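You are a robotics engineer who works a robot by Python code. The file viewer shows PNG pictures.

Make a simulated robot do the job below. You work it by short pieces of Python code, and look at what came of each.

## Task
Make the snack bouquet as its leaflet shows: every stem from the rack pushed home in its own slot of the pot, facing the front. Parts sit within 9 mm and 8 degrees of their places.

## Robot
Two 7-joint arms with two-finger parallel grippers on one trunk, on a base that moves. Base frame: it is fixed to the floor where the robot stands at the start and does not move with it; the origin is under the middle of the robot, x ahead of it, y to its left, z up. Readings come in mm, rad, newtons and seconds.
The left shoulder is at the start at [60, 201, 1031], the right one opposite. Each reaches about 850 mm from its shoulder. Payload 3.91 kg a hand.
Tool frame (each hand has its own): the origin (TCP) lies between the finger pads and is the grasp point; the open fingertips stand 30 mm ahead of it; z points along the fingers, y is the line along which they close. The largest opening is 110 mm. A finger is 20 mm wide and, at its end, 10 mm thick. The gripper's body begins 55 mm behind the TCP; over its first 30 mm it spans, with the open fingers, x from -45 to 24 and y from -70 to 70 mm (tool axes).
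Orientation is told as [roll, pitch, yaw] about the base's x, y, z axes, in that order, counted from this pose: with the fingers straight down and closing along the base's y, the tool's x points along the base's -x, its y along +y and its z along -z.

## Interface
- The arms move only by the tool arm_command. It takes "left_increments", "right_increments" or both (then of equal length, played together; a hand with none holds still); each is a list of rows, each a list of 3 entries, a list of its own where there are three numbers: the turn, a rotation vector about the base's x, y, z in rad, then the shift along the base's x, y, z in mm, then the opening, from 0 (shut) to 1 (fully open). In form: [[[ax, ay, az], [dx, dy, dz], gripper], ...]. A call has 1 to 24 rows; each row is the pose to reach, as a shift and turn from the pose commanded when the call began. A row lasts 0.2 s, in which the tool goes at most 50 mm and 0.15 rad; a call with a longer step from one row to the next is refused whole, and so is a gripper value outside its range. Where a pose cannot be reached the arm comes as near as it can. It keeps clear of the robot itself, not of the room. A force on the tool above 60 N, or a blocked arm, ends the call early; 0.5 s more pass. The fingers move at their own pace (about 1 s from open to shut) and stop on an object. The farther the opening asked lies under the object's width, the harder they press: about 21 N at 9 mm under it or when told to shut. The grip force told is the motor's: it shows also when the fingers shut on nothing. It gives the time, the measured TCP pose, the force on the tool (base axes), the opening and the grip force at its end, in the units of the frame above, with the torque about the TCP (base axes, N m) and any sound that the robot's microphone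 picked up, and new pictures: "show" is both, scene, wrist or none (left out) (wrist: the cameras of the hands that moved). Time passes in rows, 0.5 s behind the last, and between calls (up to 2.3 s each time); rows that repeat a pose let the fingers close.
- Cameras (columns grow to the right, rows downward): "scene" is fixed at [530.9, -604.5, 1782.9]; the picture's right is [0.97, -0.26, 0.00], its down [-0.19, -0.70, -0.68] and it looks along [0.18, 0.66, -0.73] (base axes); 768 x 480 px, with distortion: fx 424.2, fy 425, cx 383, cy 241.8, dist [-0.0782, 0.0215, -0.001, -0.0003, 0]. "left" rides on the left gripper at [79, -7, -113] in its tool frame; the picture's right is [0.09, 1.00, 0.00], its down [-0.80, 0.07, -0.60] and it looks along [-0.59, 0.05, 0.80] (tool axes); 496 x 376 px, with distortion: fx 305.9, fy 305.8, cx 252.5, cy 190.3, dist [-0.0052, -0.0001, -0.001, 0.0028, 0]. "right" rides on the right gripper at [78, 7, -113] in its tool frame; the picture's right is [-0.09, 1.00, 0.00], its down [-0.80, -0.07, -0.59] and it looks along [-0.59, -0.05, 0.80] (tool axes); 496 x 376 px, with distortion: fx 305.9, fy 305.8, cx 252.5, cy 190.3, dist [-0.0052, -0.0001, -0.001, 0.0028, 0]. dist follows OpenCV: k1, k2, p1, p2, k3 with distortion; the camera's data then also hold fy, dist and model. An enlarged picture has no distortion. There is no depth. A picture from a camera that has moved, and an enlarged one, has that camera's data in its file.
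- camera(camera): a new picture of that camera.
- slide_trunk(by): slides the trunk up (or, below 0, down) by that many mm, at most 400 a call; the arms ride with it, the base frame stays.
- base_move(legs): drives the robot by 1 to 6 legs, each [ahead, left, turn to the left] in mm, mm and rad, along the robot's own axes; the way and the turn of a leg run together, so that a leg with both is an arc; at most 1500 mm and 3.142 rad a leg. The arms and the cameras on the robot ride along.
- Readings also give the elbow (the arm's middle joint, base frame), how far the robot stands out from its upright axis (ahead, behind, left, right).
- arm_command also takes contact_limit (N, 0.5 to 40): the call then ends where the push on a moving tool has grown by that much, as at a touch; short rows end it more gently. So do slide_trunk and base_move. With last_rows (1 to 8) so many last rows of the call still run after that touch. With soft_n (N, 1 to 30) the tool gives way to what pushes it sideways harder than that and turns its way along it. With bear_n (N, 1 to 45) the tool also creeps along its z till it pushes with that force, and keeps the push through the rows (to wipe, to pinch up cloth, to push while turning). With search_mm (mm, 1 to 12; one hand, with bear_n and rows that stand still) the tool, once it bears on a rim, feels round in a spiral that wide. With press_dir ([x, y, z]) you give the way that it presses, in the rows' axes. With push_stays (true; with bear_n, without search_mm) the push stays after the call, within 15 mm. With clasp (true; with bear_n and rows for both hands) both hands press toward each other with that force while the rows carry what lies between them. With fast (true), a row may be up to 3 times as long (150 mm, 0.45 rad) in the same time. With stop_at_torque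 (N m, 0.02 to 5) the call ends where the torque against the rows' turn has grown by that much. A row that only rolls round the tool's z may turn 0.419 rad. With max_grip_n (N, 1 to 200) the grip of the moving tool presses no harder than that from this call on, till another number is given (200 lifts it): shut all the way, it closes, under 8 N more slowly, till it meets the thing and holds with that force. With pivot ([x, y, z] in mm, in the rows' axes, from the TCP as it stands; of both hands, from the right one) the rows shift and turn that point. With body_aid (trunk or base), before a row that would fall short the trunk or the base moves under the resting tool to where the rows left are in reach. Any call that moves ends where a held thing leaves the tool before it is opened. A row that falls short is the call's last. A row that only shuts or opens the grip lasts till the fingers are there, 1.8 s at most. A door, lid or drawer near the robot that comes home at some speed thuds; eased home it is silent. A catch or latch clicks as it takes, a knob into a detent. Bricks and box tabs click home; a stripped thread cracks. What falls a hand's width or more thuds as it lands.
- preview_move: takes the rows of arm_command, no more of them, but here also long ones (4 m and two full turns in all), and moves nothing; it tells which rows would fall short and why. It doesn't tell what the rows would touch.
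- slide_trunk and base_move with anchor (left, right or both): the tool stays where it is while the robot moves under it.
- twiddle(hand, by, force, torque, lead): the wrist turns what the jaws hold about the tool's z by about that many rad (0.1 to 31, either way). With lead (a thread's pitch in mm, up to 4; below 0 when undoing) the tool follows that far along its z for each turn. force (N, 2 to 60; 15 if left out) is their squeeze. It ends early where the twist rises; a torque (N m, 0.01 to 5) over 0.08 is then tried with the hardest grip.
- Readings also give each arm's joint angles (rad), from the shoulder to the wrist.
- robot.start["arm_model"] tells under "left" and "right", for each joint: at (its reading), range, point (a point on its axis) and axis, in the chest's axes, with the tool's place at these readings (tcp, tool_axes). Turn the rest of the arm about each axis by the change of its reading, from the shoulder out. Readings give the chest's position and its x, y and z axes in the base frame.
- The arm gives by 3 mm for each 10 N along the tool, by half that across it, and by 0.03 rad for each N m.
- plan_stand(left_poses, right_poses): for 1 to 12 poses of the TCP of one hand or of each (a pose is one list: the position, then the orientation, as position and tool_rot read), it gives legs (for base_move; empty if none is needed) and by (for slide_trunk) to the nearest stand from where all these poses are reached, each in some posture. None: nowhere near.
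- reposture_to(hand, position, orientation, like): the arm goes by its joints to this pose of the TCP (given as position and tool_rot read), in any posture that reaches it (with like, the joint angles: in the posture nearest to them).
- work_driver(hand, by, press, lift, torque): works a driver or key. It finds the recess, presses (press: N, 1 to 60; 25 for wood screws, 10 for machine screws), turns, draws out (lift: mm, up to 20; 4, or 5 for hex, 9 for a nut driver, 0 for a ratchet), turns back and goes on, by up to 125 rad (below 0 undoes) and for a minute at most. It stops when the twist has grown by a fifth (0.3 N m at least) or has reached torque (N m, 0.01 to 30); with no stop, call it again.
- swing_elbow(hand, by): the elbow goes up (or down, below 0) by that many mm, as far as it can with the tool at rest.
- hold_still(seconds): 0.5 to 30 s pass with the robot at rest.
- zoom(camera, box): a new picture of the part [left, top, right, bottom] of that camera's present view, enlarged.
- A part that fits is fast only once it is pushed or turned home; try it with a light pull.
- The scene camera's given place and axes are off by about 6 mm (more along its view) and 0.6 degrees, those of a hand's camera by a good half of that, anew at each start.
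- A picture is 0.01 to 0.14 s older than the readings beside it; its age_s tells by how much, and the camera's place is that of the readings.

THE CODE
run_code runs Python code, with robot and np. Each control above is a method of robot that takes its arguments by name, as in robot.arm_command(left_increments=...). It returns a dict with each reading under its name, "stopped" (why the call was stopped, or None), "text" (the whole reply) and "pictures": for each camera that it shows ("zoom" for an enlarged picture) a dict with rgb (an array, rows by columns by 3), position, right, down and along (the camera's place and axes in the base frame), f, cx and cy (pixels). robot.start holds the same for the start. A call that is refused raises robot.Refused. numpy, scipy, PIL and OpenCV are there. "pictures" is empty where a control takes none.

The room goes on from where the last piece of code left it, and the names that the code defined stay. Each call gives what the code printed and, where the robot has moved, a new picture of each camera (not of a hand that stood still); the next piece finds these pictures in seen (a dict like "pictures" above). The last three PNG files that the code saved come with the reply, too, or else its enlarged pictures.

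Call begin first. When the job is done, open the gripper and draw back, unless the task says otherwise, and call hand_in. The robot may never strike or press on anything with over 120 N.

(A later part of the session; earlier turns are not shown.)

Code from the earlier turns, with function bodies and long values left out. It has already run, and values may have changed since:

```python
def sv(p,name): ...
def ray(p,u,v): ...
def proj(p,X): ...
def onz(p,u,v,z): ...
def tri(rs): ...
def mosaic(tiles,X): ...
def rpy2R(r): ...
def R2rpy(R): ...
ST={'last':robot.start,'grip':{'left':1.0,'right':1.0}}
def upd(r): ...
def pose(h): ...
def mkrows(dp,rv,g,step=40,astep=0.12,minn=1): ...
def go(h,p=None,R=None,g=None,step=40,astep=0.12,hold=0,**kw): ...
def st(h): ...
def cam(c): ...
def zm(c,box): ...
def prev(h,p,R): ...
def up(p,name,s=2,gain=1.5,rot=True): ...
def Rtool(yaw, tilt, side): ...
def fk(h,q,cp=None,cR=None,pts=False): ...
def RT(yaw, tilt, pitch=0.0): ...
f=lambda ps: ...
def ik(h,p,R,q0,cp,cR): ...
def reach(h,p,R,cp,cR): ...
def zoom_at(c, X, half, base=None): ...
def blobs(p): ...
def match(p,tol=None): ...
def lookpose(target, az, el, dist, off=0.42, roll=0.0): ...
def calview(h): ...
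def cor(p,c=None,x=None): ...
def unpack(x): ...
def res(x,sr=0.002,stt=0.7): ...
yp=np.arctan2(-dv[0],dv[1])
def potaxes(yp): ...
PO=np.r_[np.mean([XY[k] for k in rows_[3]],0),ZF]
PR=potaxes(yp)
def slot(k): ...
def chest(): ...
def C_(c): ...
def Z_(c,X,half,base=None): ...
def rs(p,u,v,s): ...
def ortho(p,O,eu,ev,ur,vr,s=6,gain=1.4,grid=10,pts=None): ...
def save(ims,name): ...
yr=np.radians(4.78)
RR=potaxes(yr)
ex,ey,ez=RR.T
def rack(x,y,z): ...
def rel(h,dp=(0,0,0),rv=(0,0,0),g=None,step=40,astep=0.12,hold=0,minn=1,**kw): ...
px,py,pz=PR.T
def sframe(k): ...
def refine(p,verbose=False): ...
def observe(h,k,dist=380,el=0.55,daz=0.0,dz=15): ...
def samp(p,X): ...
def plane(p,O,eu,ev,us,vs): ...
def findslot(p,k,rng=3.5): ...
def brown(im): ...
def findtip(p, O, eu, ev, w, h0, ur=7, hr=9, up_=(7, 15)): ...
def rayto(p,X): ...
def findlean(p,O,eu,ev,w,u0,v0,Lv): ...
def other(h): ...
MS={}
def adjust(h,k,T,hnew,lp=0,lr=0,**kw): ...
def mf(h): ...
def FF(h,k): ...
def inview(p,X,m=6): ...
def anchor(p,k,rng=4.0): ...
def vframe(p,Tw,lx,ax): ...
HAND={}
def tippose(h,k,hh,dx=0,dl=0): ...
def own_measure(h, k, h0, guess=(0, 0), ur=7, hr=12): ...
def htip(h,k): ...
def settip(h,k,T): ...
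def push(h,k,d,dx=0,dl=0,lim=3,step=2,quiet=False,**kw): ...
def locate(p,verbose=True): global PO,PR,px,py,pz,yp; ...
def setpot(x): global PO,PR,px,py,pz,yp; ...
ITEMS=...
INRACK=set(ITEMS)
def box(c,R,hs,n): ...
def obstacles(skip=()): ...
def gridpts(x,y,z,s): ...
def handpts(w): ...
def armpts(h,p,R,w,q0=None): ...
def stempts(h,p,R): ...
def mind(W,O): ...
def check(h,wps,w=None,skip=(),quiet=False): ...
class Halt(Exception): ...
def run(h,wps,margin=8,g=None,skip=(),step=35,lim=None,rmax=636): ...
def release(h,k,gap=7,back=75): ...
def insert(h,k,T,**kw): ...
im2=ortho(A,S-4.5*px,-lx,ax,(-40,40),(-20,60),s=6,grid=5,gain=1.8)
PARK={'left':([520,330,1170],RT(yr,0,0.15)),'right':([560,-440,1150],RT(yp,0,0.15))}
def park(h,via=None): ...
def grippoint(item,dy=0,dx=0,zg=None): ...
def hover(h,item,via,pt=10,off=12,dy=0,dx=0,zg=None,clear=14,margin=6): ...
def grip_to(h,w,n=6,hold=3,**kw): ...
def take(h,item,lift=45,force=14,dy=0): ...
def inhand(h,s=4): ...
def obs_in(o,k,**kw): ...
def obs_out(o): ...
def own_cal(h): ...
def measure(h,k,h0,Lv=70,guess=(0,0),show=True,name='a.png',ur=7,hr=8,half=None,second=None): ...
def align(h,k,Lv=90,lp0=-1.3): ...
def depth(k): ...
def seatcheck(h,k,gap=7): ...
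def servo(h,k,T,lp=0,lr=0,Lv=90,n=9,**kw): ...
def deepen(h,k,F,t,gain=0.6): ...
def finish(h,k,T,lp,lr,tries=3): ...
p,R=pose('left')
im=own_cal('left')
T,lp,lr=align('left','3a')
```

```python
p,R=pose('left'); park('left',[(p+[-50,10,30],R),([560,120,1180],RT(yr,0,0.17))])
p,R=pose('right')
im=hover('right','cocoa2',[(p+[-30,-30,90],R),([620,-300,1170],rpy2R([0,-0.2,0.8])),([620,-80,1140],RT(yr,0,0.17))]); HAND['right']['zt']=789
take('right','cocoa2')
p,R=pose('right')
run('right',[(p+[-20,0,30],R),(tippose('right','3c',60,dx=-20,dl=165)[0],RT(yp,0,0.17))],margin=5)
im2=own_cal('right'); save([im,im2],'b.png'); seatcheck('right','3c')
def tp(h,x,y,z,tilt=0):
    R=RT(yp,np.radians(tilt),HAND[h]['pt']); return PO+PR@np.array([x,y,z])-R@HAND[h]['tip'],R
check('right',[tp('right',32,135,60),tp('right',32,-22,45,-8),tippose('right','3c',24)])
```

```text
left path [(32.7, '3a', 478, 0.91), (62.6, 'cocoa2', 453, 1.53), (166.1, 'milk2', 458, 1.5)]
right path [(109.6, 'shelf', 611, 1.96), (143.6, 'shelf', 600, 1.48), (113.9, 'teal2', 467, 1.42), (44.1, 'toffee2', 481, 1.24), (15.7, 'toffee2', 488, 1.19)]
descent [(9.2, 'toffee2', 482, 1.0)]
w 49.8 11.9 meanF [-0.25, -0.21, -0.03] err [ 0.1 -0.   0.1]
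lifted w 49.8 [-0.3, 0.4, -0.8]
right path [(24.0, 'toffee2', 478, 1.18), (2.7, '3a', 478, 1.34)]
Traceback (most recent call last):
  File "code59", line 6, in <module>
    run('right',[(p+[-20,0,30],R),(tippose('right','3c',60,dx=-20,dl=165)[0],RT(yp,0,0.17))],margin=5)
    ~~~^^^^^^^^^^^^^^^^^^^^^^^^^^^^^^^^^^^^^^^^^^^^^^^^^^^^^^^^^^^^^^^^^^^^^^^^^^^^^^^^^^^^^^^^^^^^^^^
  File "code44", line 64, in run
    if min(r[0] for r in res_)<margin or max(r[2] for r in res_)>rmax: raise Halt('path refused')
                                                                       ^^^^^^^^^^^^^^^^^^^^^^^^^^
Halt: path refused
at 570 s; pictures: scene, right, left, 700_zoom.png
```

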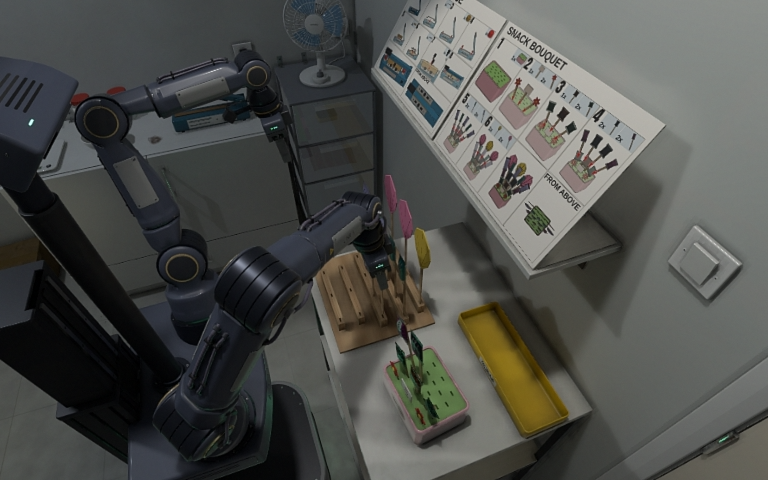

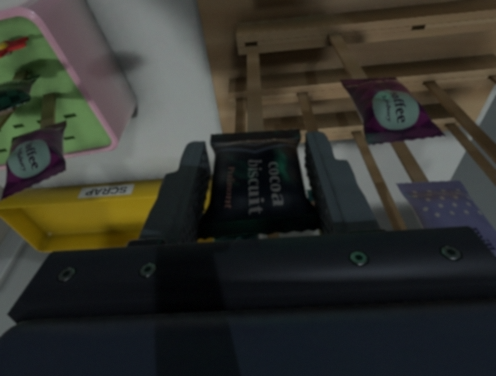

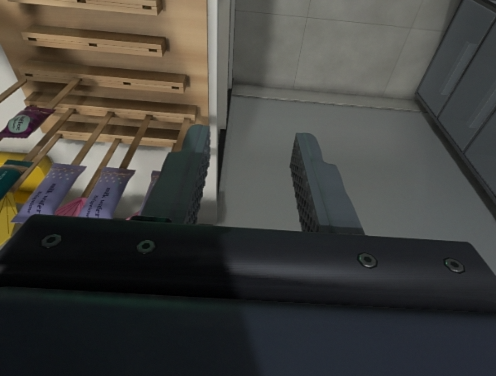

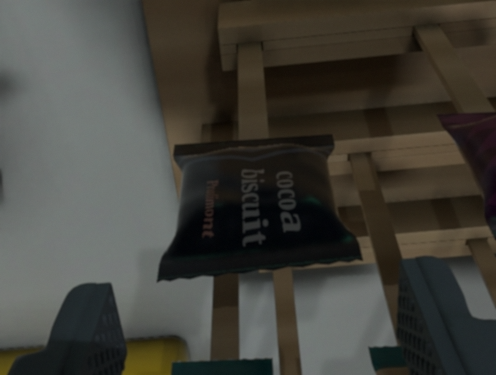

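```python
def tp(h,x,y,z,tilt=0):
    R=RT(yp,np.radians(tilt),HAND[h]['pt']); return PO+PR@np.array([x,y,z])-R@HAND[h]['tip'],R
p,R=pose('right')
run('right',[(p+[-15,0,100],R),tp('right',-30,140,190)],margin=10)
im2=own_cal('right'); save([im,im2],'b.png'); seatcheck('right','3c')
run('right',[tp('right',15,-45,190,-8),tippose('right','3c',70,dx=10),tippose('right','3c',24)],margin=8)
for dist,el,daz in ((420,0.82,-0.15),(440,0.85,-0.15),(440,0.9,-0.15)):
    po,Ro=observe('left','3c',daz=daz,dist=dist,el=el); print(po); check('left',[([560,120,1220],rpy2R([0,-0.3,-0.6])),(po+[-30,0,80],Ro),(po,Ro)],w=110)
```

```text
right path [(23.7, 'toffee2', 516, 1.39), (48.5, '3a', 547, 1.68)]
own_cal u0 1.18 roll 0.1 q 1.88
clearance when seated and open [(-0.7, '3b'), (12.3, '2C'), (12.8, '2R')]
right path [(26.5, '3b', 592, 1.74), (29.2, '3b', 581, 1.32), (19.1, 'pot', 498, 1.17)]
[ 723.0209  -69.24   1098.0725]
left path [(161.8, 'milk2', 470, 1.49), (71.2, 'yellow', 587, 1.6), (28.9, 'yellow', 583, 1.41)]
[ 722.8068  -62.8977 1118.2491]
left path [(161.8, 'milk2', 470, 1.49), (82.9, 'yellow', 600, 1.7), (29.4, 'yellow', 595, 1.49)]
[ 723.2293  -75.4144 1127.0108]
left path [(161.8, 'milk2', 470, 1.49), (92.6, 'yellow', 613, 1.78), (43.2, 'yellow', 609, 1.57)]
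at 577 s; pictures: scene, right, b.png
```

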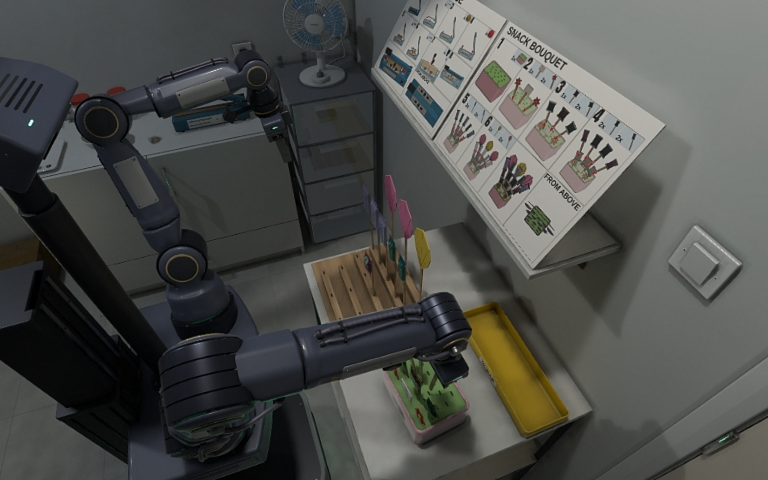

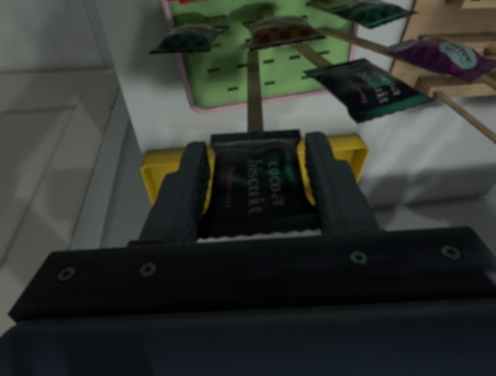

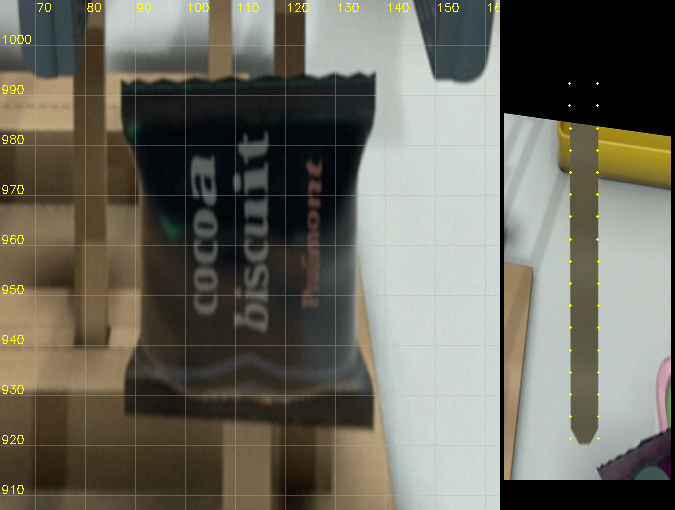

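```python
obs_in('left','3c',daz=-0.15,dist=420,el=0.82)
T,lp,lr=align('right','3c')
finish('right','3c',T,lp,lr)
S,lx,ax=sframe('3c'); a=C_('right'); save([ortho(a,S-8*px,-lx,ax,(-70,50),(70,175),s=5,gain=2)],'b.png')
```

```text
left path [(161.8, 'milk2', 470, 1.49), (71.2, 'yellow', 587, 1.6), (28.9, 'yellow', 583, 1.41)]
3c tip [ 1.12 -1.08 11.09] kin [ 1.2 -0.1 12. ] lean [-0.3  0. ] q (0.92, 0.49) 0.86 anch own [-0.5 -0.4] 6/6 side [-1.  -1.6] 5/5*
3c tip [1.68 0.42 6.97] kin [2.5 0.6 9.8] lean [-0.2 -0.1] q (0.85, 0.58) 0.87 anch own [1.1 0.4] 6/6 side [-1.  -1.5] 5/5*
3c tip [-0.03  0.29  6.17] kin [-0.   2.1  7.5] lean [-0.3 -0. ] q (0.79, 0.62) 0.87 anch own [0.5 1.1] 5/5 side [-0.8 -1.5] 4/4
  tip [ 1.  -1.4 -5. ] F [ 0.3 -0.2 -0.4] T [-0.   -0.02 -0.02] w 49.8  
-13:(0.2 -0.2 -0.2) -23:(-0.1 -0.5 -0.3) -33:(-0.1 -0.1 0.0) -41:(0.3 0.1 -0.0) -43:(-0.2 0.6 2.7) -43:(-1.1 -0.4 6.8)
seated [  0.8  -0.3 -43.3] expected 44.6 [-1.1 -0.4  6.8] w 49.8
at 598 s; pictures: scene, right, left, a.png, b.png
```

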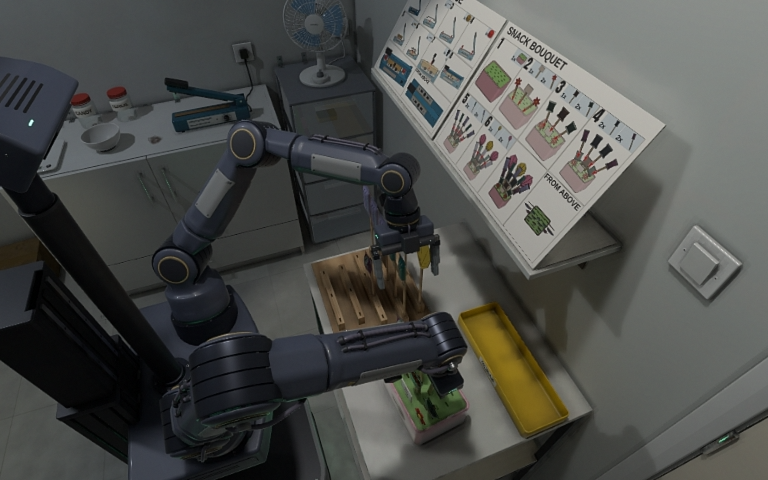

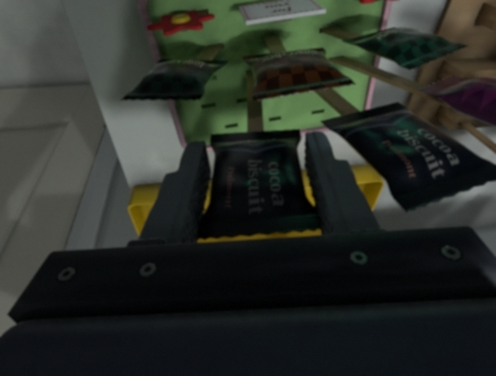

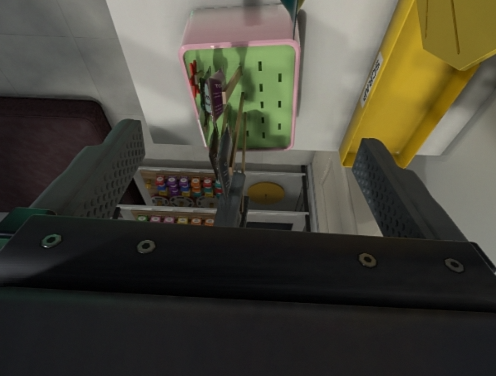

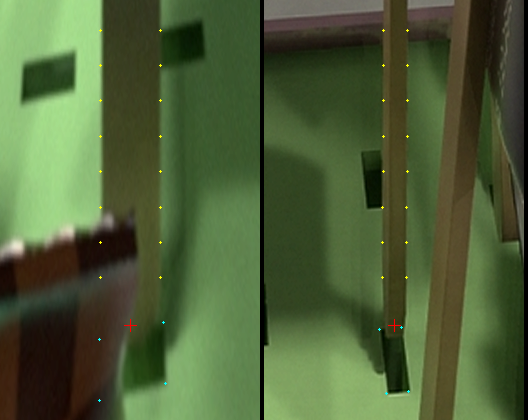

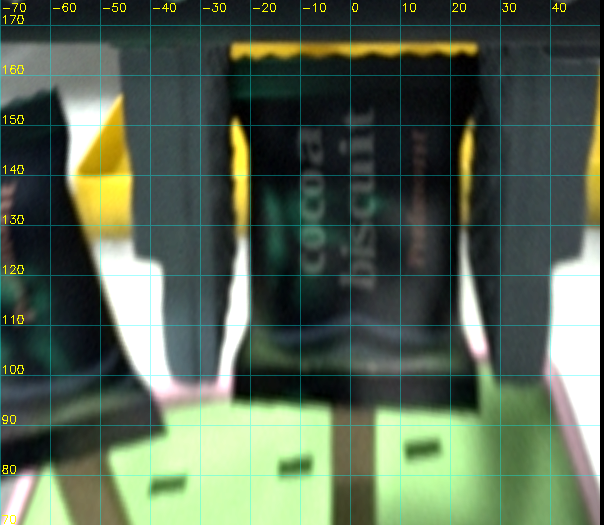

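```python
release('right','3c',gap=4.5,back=80)
obs_out('left')
p,R=pose('right')
im=hover('right','toffee2',[(p+[-30,0,40],R),([620,-20,1140],RT(yr,0,0.17))]); HAND['right']['zt']=789
take('right','toffee2')
p,R=pose('right')
run('right',[(p+[-25,0,100],R),tp('right',-30,140,190)],margin=10)
im2=own_cal('right'); save([im,im2],'b.png'); seatcheck('right','3d')
run('right',[tp('right',5,-100,185,-10),tp('right',12,-105,100,-24),tippose('right','3d',24)],margin=8)
obs_in('left','3d',daz=-0.2,dist=420,el=0.82)
T,lp,lr=align('right','3d')
finish('right','3d',T,lp,lr)
```

```text
open 55.4 [ 0.2  0.4 -0.1]
left path [(30.1, 'yellow', 579, 1.57), (68.6, 'yellow', 569, 1.49), (161.3, 'milk2', 465, 1.5)]
right path [(38.0, '3c', 488, 1.33), (66.5, '3c', 493, 1.44), (40.2, 'toffee2', 519, 1.28), (14.5, 'toffee2', 525, 1.24)]
descent [(17.2, 'milk3', 517, 1.07)]
w 35.7 12.3 meanF [0.33, -0.05, -0.07] err [-0.5  2.1  1.8]
lifted w 35.7 [-0.2, -0.6, 0.6]
right path [(29.3, 'rack', 546, 1.46), (58.8, '3a', 546, 1.68)]
own_cal u0 -0.82 roll 0.1 q 1.86
clearance when seated and open [(4.6, '3c'), (13.2, '2R'), (25.1, '3c stick')]
right path [(22.4, '3c', 601, 1.78), (33.9, '3c', 597, 1.65), (15.9, 'pot', 575, 1.33)]
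left path [(161.2, 'milk1', 470, 1.49), (77.8, 'yellow', 611, 1.67), (58.5, 'yellow', 608, 1.48)]
3d tip [ 0.46  0.95 11.28] kin [ 1.5 -0.4 11.7] lean [-0.3 -0.3] q (0.97, 0.92) 0.83 anch own [0.5 1.6] 3/3 side [1.3 1. ] 2/2*
3d tip [-0.22  0.56  7.89] kin [-0.3 -0.4  8.6] lean [0.  0.3] q (0.96, 0.89) 0.85 anch own [0.3 0.4] 3/3 side [1.2 1.2] 2/2*
3d tip [ 0.07 -0.21  7.04] kin [-1.3 -1.7  8.3] lean [0.1 0.3] q (0.95, 0.91) 0.86 anch own [-0.4 -1.4] 4/4 side [1.3 1.1] 2/2*
  tip [ 2.7 -0.6 -6.1] F [-0.   0.1  0.2] T [0.03 0.08 0.01] w 35.7  
-15:(-0.3 0.1 -0.1) -25:(0.1 0.1 0.4) -34:(0.0 -0.1 -0.2) -42:(-0.0 0.3 -0.1) -47:(-0.4 0.0 0.3) -52:(0.2 -0.7 -0.4) -54:(0.1 0.2 0.8) -54:(-0.9 0.0 7.5)
seated [  2.6  -0.4 -54.3] expected 51.9 [-0.9  0.   7.5] w 35.7
at 662 s; pictures: scene, right, left, b.png, a.png
```

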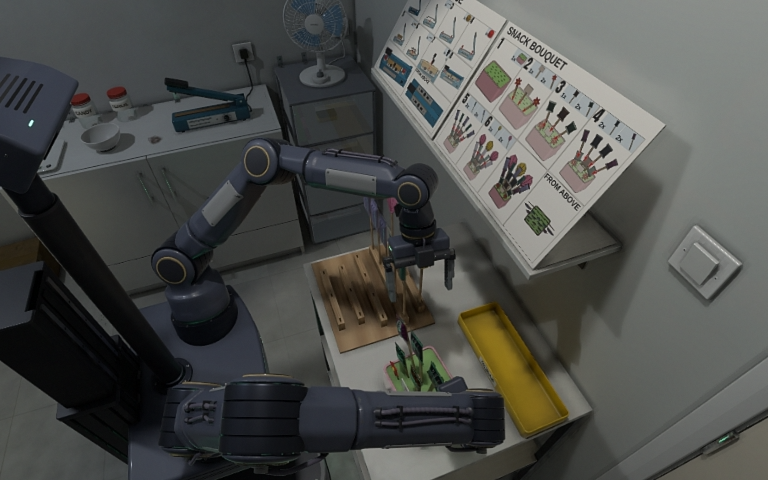

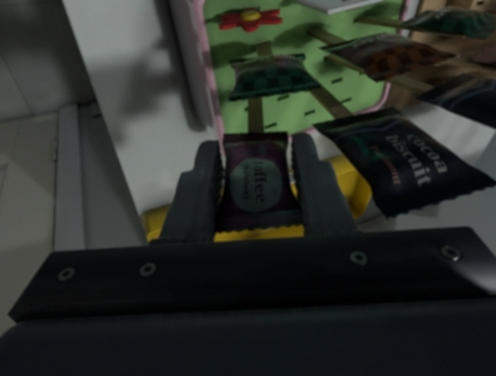

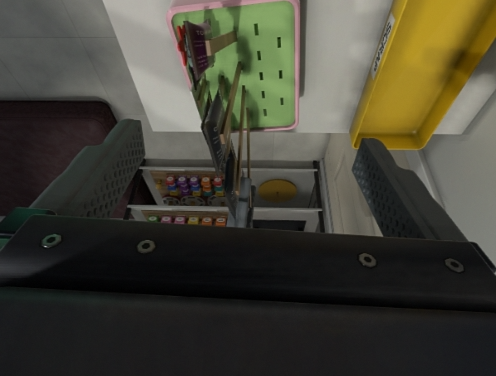

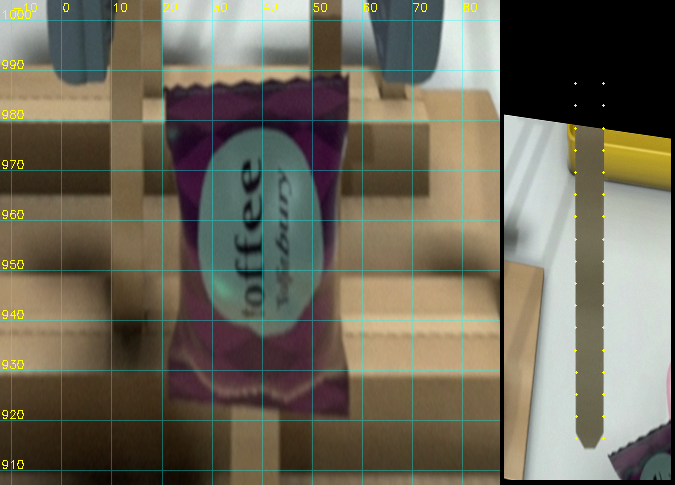

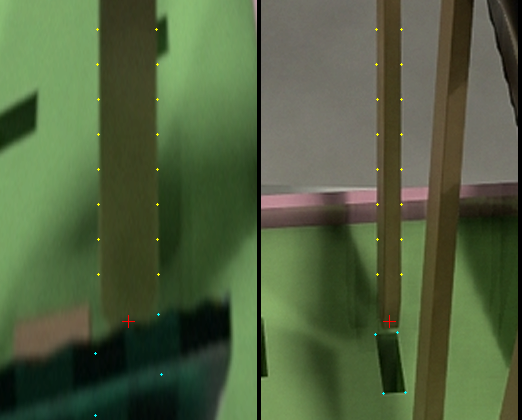

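```python
release('right','3d',gap=5,back=80)
obs_out('left')
p,R=pose('right'); run('right',[(p+[-40,-10,40],R),([600,-250,1130],RT(yp,0,0.2))],margin=15)
r=upd(robot.slide_trunk(by=105)); print(r['trunk travel left (down, up)'],r['chest position'])
p,R=pose('left'); run('left',[PARK['left']]); 
p,R=pose('right')
im=hover('right','teal2',[([660,-60,1180],RT(yr,0,0.2))],pt=12,off=12,zg=1034,clear=12); HAND['right']['zt']=789; save([im],'b.png')
z=Z_('scene',PO+[0,0,30],110); up(z,'a.png',1.3,1.6)
```

```text
open 41.4 [ 0.3 -0.2 -0.3]
left path [(68.5, 'yellow', 608, 1.66), (78.5, 'yellow', 598, 1.49), (161.3, 'milk2', 465, 1.5)]
right path [(37.0, '3d', 526, 1.44), (68.4, '3c', 504, 1.31)]
[-581.0, 9.0] [198.5, -54.8, 1137.3]
left path [(181.0, 'milk1', 445, 1.16)]
right path [(112.0, 'teal2', 460, 1.25), (40.1, 'teal2', 493, 1.17), (12.2, 'teal2', 505, 1.13)]
descent [(9.0, 'teal1', 497, 1.02)]
at 687 s; pictures: scene, right, left, b.png, a.png
```

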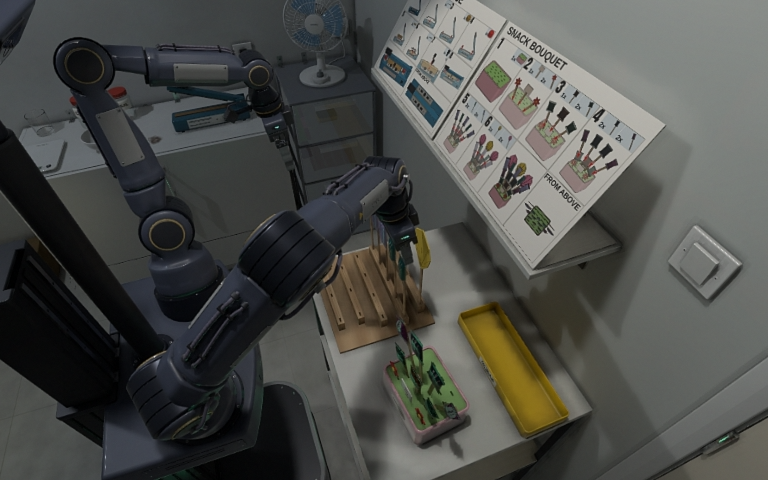

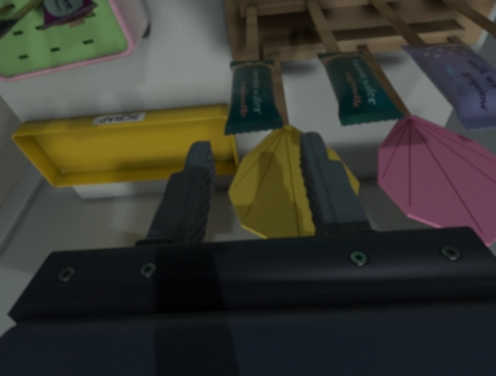

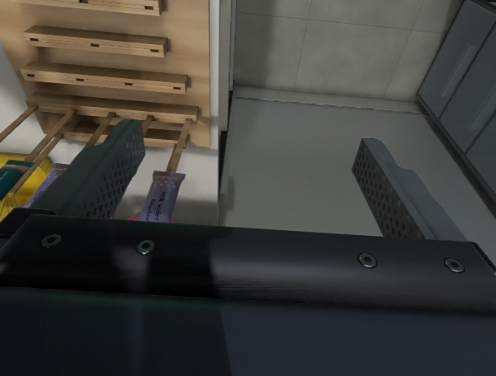

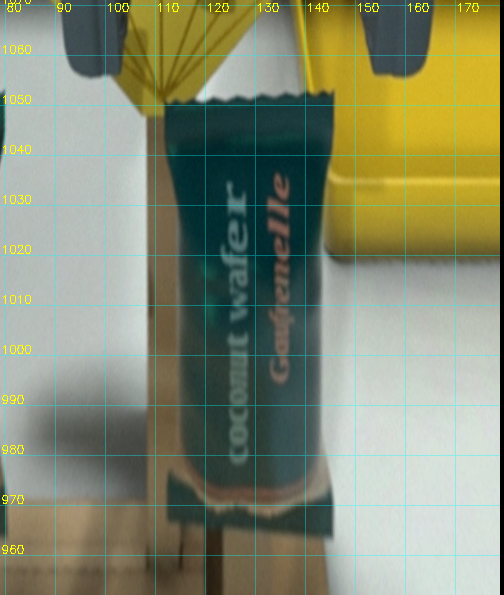

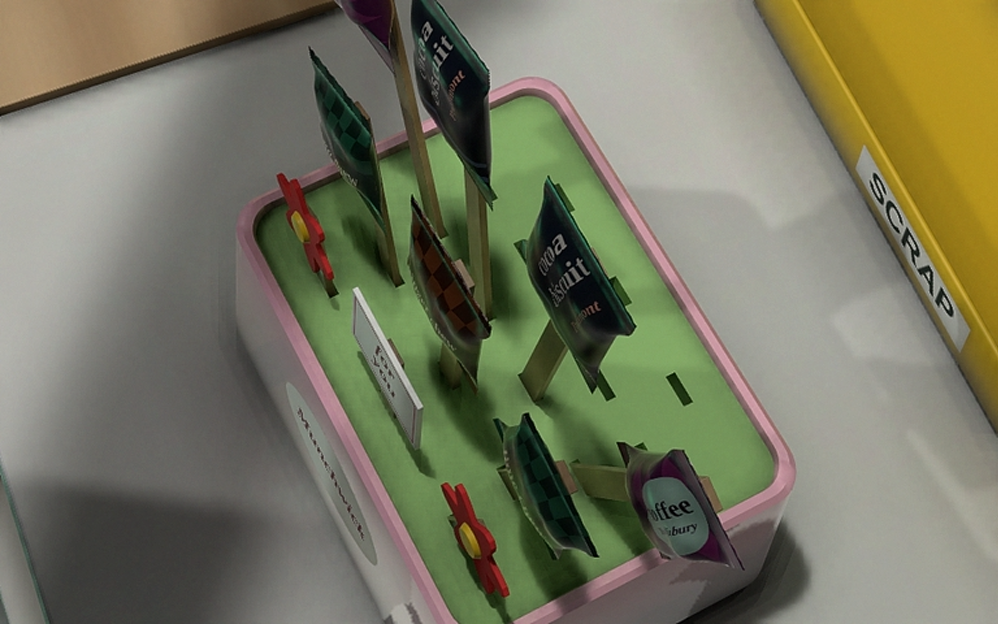

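```python
print(findslot(z,'5R'))
take('right','teal2')
p,R=pose('right')
run('right',[(p+[-5,-10,70],R),tp('right',40,140,50)],margin=10)
im2=own_cal('right'); save([im2],'b.png'); seatcheck('right','4d')
run('right',[tp('right',38,-36,45,-13),tippose('right','4d',24)],margin=8)
for dist,el,daz in ((420,0.8,-0.05),(430,0.85,-0.05),(430,0.85,0.0)):
    po,Ro=observe('left','4d',daz=daz,dist=dist,el=el); print(po); check('left',[([560,120,1220],rpy2R([0,-0.3,-0.6])),(po+[-30,0,80],Ro),(po,Ro)],w=110)
```

```text
(array([-0.0053, -0.1476]), np.float32(1.473298))
w 32.4 12.1 meanF [0.21, 0.17, 0.02] err [-0.7 -1.5 -0.3]
lifted w 32.4 [0.4, 0.5, 0.3]
right path [(28.2, 'teal1', 517, 1.28), (40.8, '3a', 510, 1.22)]
own_cal u0 0.81 roll -0.2 q 1.59
clearance when seated and open [(20.1, '3c'), (27.4, '3d'), (40.4, '3c stick')]
right path [(35.2, '3c stick', 514, 1.22), (18.3, 'pot', 491, 1.13)]
[ 729.7263  -73.5376 1094.2868]
left path [(161.2, 'milk2', 389, 1.15), (64.7, 'yellow', 531, 1.22), (24.8, 'yellow', 529, 1.07)]
[ 730.3578  -78.2312 1110.4978]
left path [(161.2, 'milk2', 389, 1.15), (76.7, 'yellow', 545, 1.31), (35.1, 'yellow', 543, 1.16)]
[ 721.7257  -79.6131 1110.4978]
left path [(161.2, 'milk2', 389, 1.15), (81.0, 'yellow', 536, 1.28), (33.5, 'yellow', 534, 1.12)]
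at 702 s; pictures: scene, right, b.png
```

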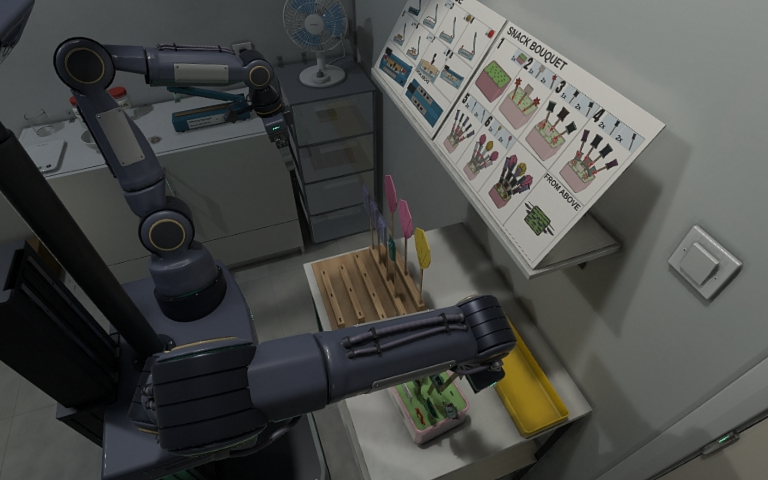

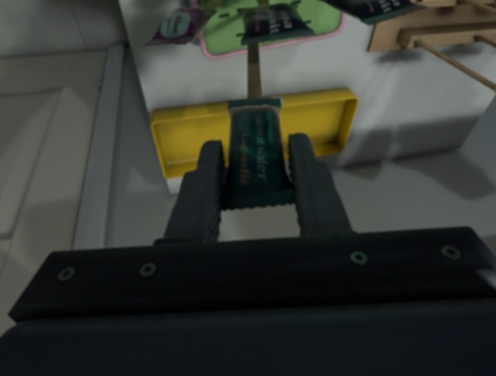

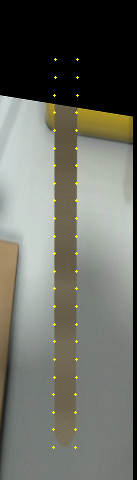

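```python
obs_in('left','4d',daz=-0.02,dist=430,el=0.85)
T,lp,lr=align('right','4d',lp0=-1.2); up(MS['last'][0],'b.png',1,1.8)
```

```text
left path [(161.2, 'milk2', 389, 1.15), (79.1, 'yellow', 540, 1.29), (33.8, 'yellow', 538, 1.14)]
4d tip [ 1.15  0.74 10.64] kin [ 1. -0. 11.] lean [-0.7  0. ] q (0.97, 0.66) 0.92 anch own [-0.1  0.1] 1/1 side [-1.  -0.5] 2/2*
at 709 s; pictures: scene, right, left, a.png, b.png
```

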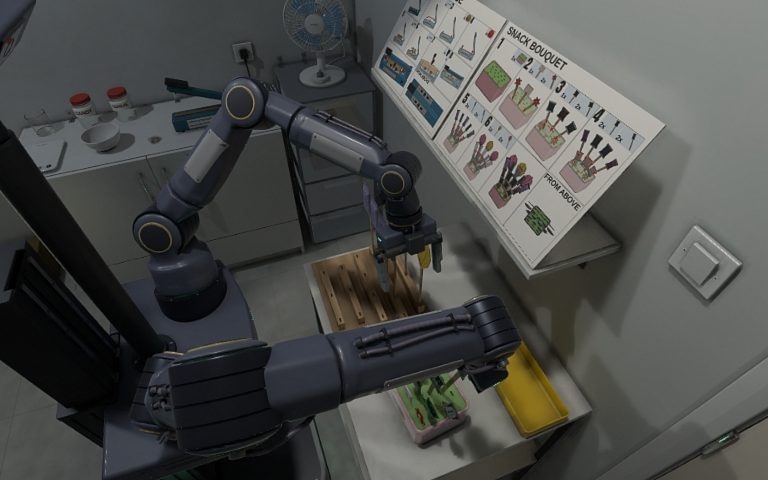

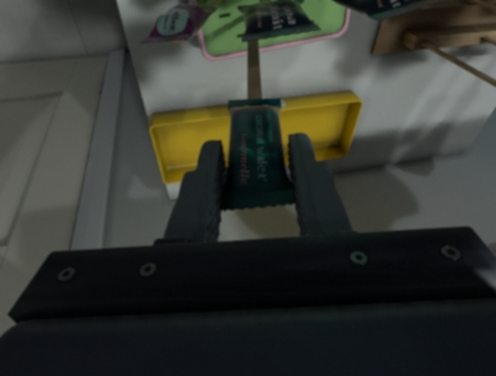

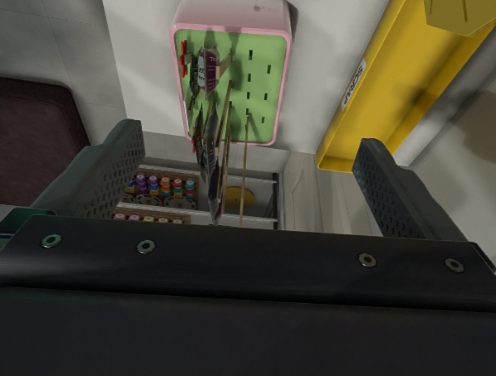

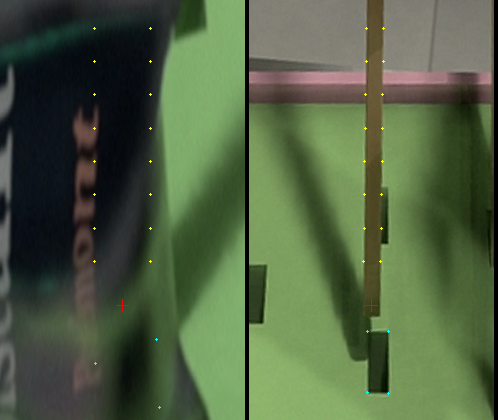

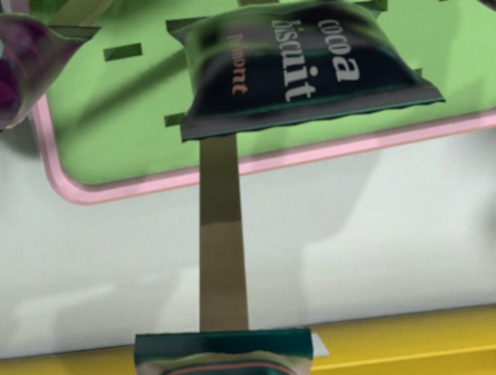

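```python
finish('right','4d',T,lp,lr)
release('right','4d',gap=7,back=70)
obs_out('left')
p,R=pose('right')
im=hover('right','milk3',[(p+[-40,0,20],R),([670,-20,1190],RT(yr,0,0.2))],pt=12,off=12,zg=1048,clear=7); HAND['right']['zt']=789
a=C_('right'); G=HAND['right']['G']
save([ortho(Z_('right',G+[0,0,5],60),np.r_[G[:2],0],-ey,ez,(-70,70),(1010,1095),s=6,gain=1.8)],'b.png'); print(RR.T@(pose('right')[0]-HAND['right']['Pg']),ST['last']['right_width'])
```

```text
4d tip [-0.77 -1.17  8.8 ] kin [ 0.1 -1.8  8.7] lean [0.2 0.1] q (0.97, 0.54) 0.9 anch own [ 0.  -0.5] 1/1 side [-0.9 -0.6] 2/2*
4d tip [ 0.66 -1.07  7.36] kin [ 0.2 -2.   8.2] lean [0.2 0.1] q (0.97, 0.49) 0.92 anch own [1.5 0.4] 1/1 side [-1.  -0.6] 2/2*
4d tip [ 0.38 -0.5   4.05] kin [ 0.4 -1.   4.7] lean [0.1 0.1] q (1.01, 0.64) 0.94 anch own [-0.6 -0.4] 1/1 side [-0.9 -0.6] 2/2*
4d tip [-0.37  1.12  4.51] kin [0.3 0.3 5.8] lean [0.1 0.1] q (0.98, 0.77) 0.95 anch own [ 1.2 -1.1] 1/1 side [-0.8 -0.4] 1/1
4d tip [-0.18  0.08  3.64] kin [-0.2 -1.1  4.2] lean [0.1 0.1] q (1.05, 0.72) 0.94 anch own [-0.4  1.1] 1/1 side [-0.9 -0.5] 1/1
  tip [ 0.1  1.5 -5. ] F [-0.5  0.1 -0.2] T [-0.02  0.01 -0.03] w 32.4  
-13:(-0.2 -0.2 -0.1) -22:(0.3 0.2 -0.0) -31:(-0.3 0.1 0.3) -40:(-0.4 0.2 -0.2) -43:(-0.1 0.1 -0.0) -44:(-0.1 -0.1 -0.2) -44:(-0.1 0.4 6.3)
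seated [ -0.1   1.3 -44.5] expected 46.4 [-0.1  0.4  6.3] w 32.4
open 40.5 [-0.2 -0.1 -0. ]
left path [(39.5, 'yellow', 536, 1.28), (79.0, 'yellow', 525, 1.15), (161.3, 'milk2', 386, 1.16)]
right path [(33.4, '4d', 493, 1.18), (47.5, '4d', 489, 1.33), (40.0, 'milk3', 562, 1.35), (11.1, 'milk3', 571, 1.32)]
descent [(3.0, 'milk2', 563, 1.2)]
[-0.3909 -3.3068 49.6622] 48.9
at 747 s; pictures: scene, right, left, a.png, b.png
```

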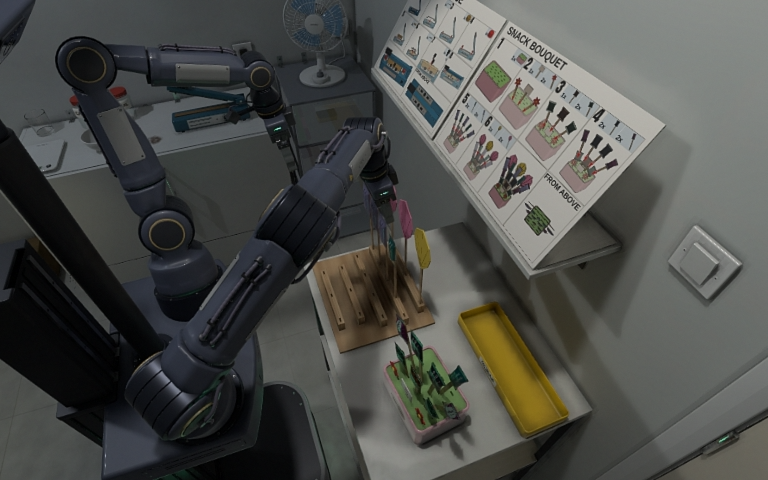

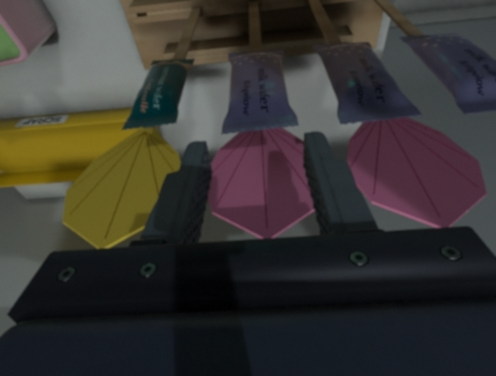

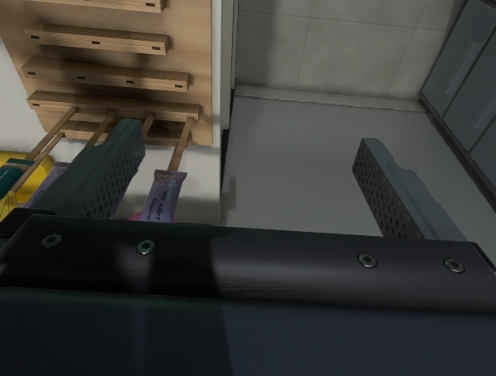

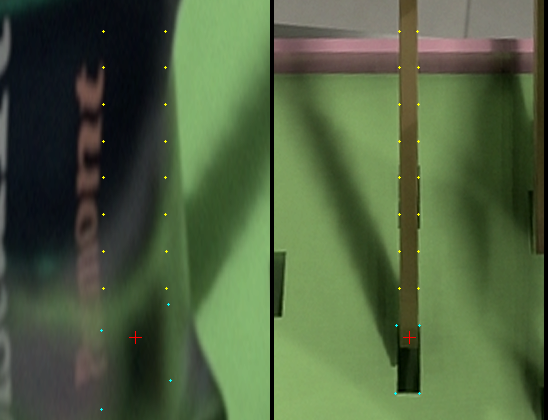

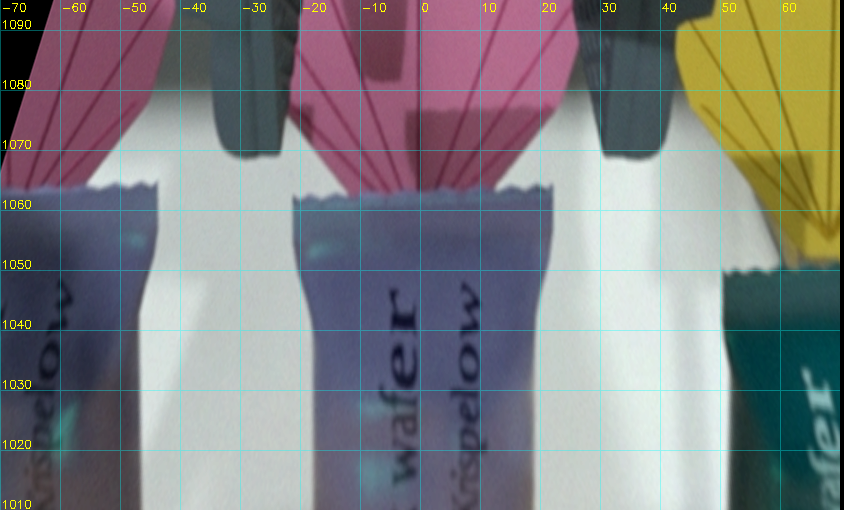

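```python
H=HAND['right']; H['Pg']=H['Pg']-2*ex; H['G']=H['G']-2*ex
rel('right',2.3*ey-1.6*ex+[0,0,-6],hold=2)
r=rel('right',[0,0,-17],step=4,contact_limit=3,hold=2)
def gapview(h):
    G=HAND[h]['G']; print(RR.T@(pose(h)[0]-HAND[h]['Pg']),ST['last'][h+'_width'])
    save([ortho(Z_(h,G+[0,0,15],50),np.r_[G[:2],0],-ey,ez,(-60,60),(1025,1095),s=7,gain=1.8)],'b.png')
gapview('right')
```

```text
[ 1.2685 -3.7801 28.2622] 48.9
at 750 s; pictures: scene, right, b.png
```

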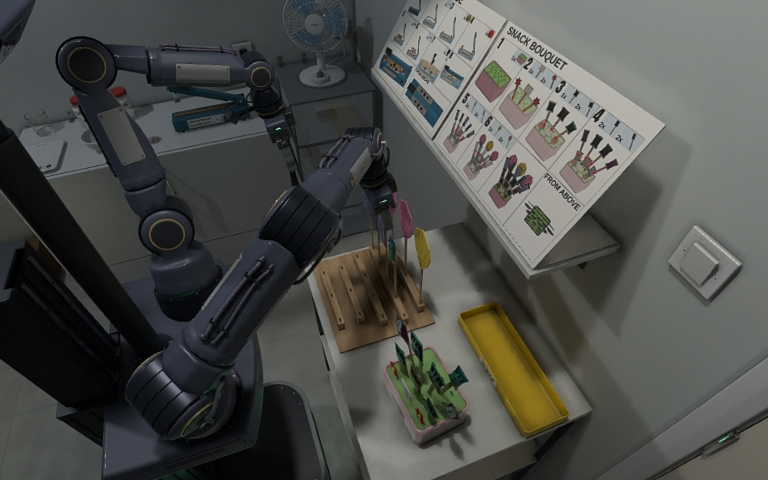

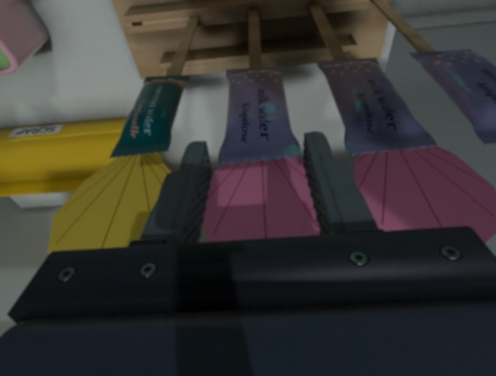

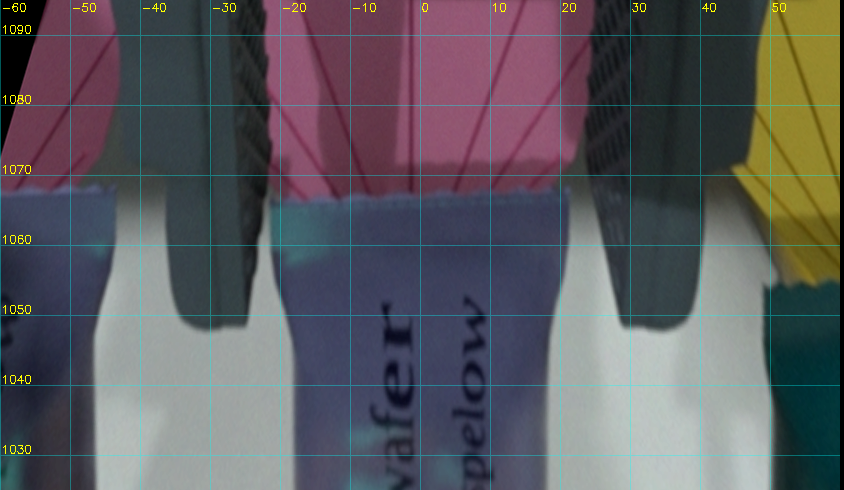

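```python
def take2(h,item,dz,dy=0,dx=0,force=14):
    H=HAND[h]; r=rel(h,dy*ey+dx*ex+[0,0,dz],step=4,contact_limit=3,hold=2)
    if r['stopped']: st(h); raise Halt('descent stopped')
    print('F',r[h+'_mean force'])
    r=grip_to(h,H['w']-20,n=7,hold=4,max_grip_n=force); print('w',r[h+'_width'],r[h+'_finger_force'],'meanF',r[h+'_mean force'],'err',(pose(h)[0]-H['Pg']).round(1))
    r_,y=ITEMS[item][:2]; p,R=pose(h); t=H['R'].T@(rack(55*(r_-1)+1.6,y,789)-p); t[1]=0; H['tip']=t; H['wg']=r[h+'_width']; H['item']=item; INRACK.discard(item)
    if r[h+'_finger_force']<force*0.65 or r[h+'_width']<H['w']-14: raise Halt('odd grip')
    r=rel(h,[0,0,48],step=6,contact_limit=4,hold=1); print('lifted w',r[h+'_width'],r[h+'_force'])
    if r['stopped']: raise Halt('lift stopped')
take2('right','milk3',-27,dy=0.8)
p,R=pose('right')
run('right',[(p+[-40,0,5],R),(p+[-30,-125,45],R),tp('right',42,140,55)],margin=4)
im2=own_cal('right'); save([im2],'b.png'); seatcheck('right','4e')
check('right',[tp('right',55,60,50),tp('right',55,-70,45,-26),tp('right',30,-72,38,-26),tippose('right','4e',24)])
```

```text
F [-0.08, -0.14, 0.16]
w 41.5 12.4 meanF [0.08, -0.09, 0.22] err [ 2.6 -3.1  1.2]
lifted w 41.5 [0.8, -0.4, -0.1]
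right path [(19.7, 'rack', 556, 1.29), (21.0, 'teal1', 536, 1.26), (41.4, 'teal1', 501, 1.29)]
own_cal u0 1.57 roll -0.5 q 1.43
clearance when seated and open [(20.6, '4d'), (34.4, '4d stick'), (44.9, '3d')]
right path [(45.3, '3a stick', 505, 1.27), (19.0, '4d', 588, 1.5), (26.2, '4d stick', 569, 1.44), (15.4, 'pot', 555, 1.38)]
at 760 s; pictures: scene, right, b.png
```

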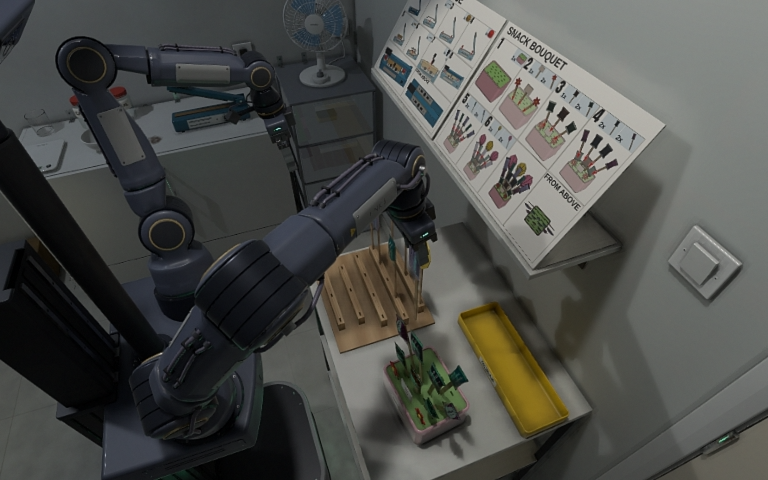

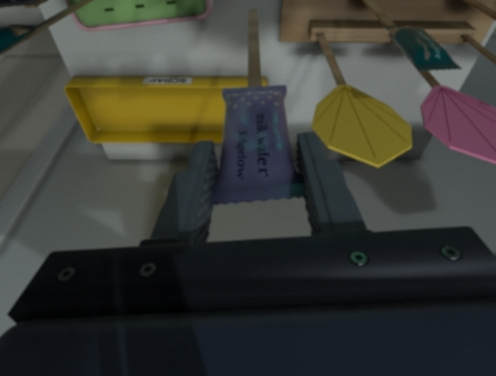

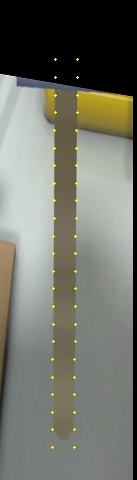

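```python
run('right',[tp('right',55,60,50),tp('right',55,-70,45,-26),tp('right',30,-72,38,-26),tippose('right','4e',24)],margin=8)
obs_in('left','4e',daz=-0.16,dist=430,el=0.87)
T,lp,lr=align('right','4e',lp0=-1.5)
finish('right','4e',T,lp,lr)
```

```text
right path [(45.3, '3a stick', 505, 1.27), (19.0, '4d', 588, 1.5), (26.2, '4d stick', 569, 1.44), (15.4, 'pot', 555, 1.38)]
left path [(160.6, 'milk1', 387, 1.15), (80.8, 'yellow', 584, 1.44), (69.7, 'shelf', 583, 1.3)]
4e tip [-0.05  1.11 11.78] kin [-1.2  0.5 13.4] lean [-0.3 -0. ] q (0.63, 0.9) 0.93 anch own [0.5 0.3] 1/1 side [ 1.2 -0.7] 1/1*
4e tip [-1.42 -1.25  6.5 ] kin [-1.5 -3.2  7.6] lean [0.2 0.3] q (0.55, 0.77) 0.89 anch own [ 1.3 -0.6] 1/1 side [ 1.2 -0.8] 1/1*
4e tip [ 1.91 -0.65  5.45] kin [ 0.4 -1.   6.2] lean [0.3 0.2] q (1.1, 0.89) 0.92 anch own [-0.5  0.8] 1/1 side [0. 0.] none
4e tip [ 0.52 -0.48  5.02] kin [-0.8 -2.3  5.5] lean [0.1 0.3] q (0.6, 0.94) 0.9 anch own [0.5 0.1] 1/1 side [0. 0.] none
4e tip [-1.29  0.32  3.24] kin [-2.5  0.8  5.5] lean [0.2 0.2] q (0.49, 0.7) 0.85 anch own [1.4 1.4] 1/1 side [ 1.1 -0.8] 1/1*
4e tip [-0.67  0.8   4.11] kin [-1.  -1.   5.9] lean [0.2 0.3] q (0.61, 1.0) 0.89 anch own [-0.5 -0.1] 1/1 side [ 1.2 -0.8] 1/1*
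4e tip [ 1.09 -0.35  5.17] kin [ 0.4 -2.4  6.6] lean [0.2 0.4] q (0.8, 0.87) 0.91 anch own [-0.3 -0.2] 1/1 side [0. 0.] none
4e tip [0.72 0.13 4.74] kin [ 0.1 -2.   6.2] lean [0.1 0.4] q (0.6, 0.96) 0.9 anch own [-0.3 -0.3] 1/1 side [0. 0.] none
4e tip [0.72 0.11 4.79] kin [ 0.1 -2.   6.2] lean [0.1 0.4] q (0.63, 0.96) 0.91 anch own [-0.3 -0.3] 1/1 side [0. 0.] none
4e tip [-2.04 -0.79  3.94] kin [-2.2 -0.4  4.9] lean [0.3 0.2] q (0.48, 0.56) 0.8 anch own [1.8 0.1] 1/1 side [ 1.2 -0.8] 1/1*
Traceback (most recent call last):
  File "code69", line 4, in <module>
    finish('right','4e',T,lp,lr)
    ~~~~~~^^^^^^^^^^^^^^^^^^^^^^
  File "code56", line 24, in finish
    if not ok: raise Halt('not aligned')
               ^^^^^^^^^^^^^^^^^^^^^^^^^
Halt: not aligned
at 781 s; pictures: scene, right, left, a.png
```

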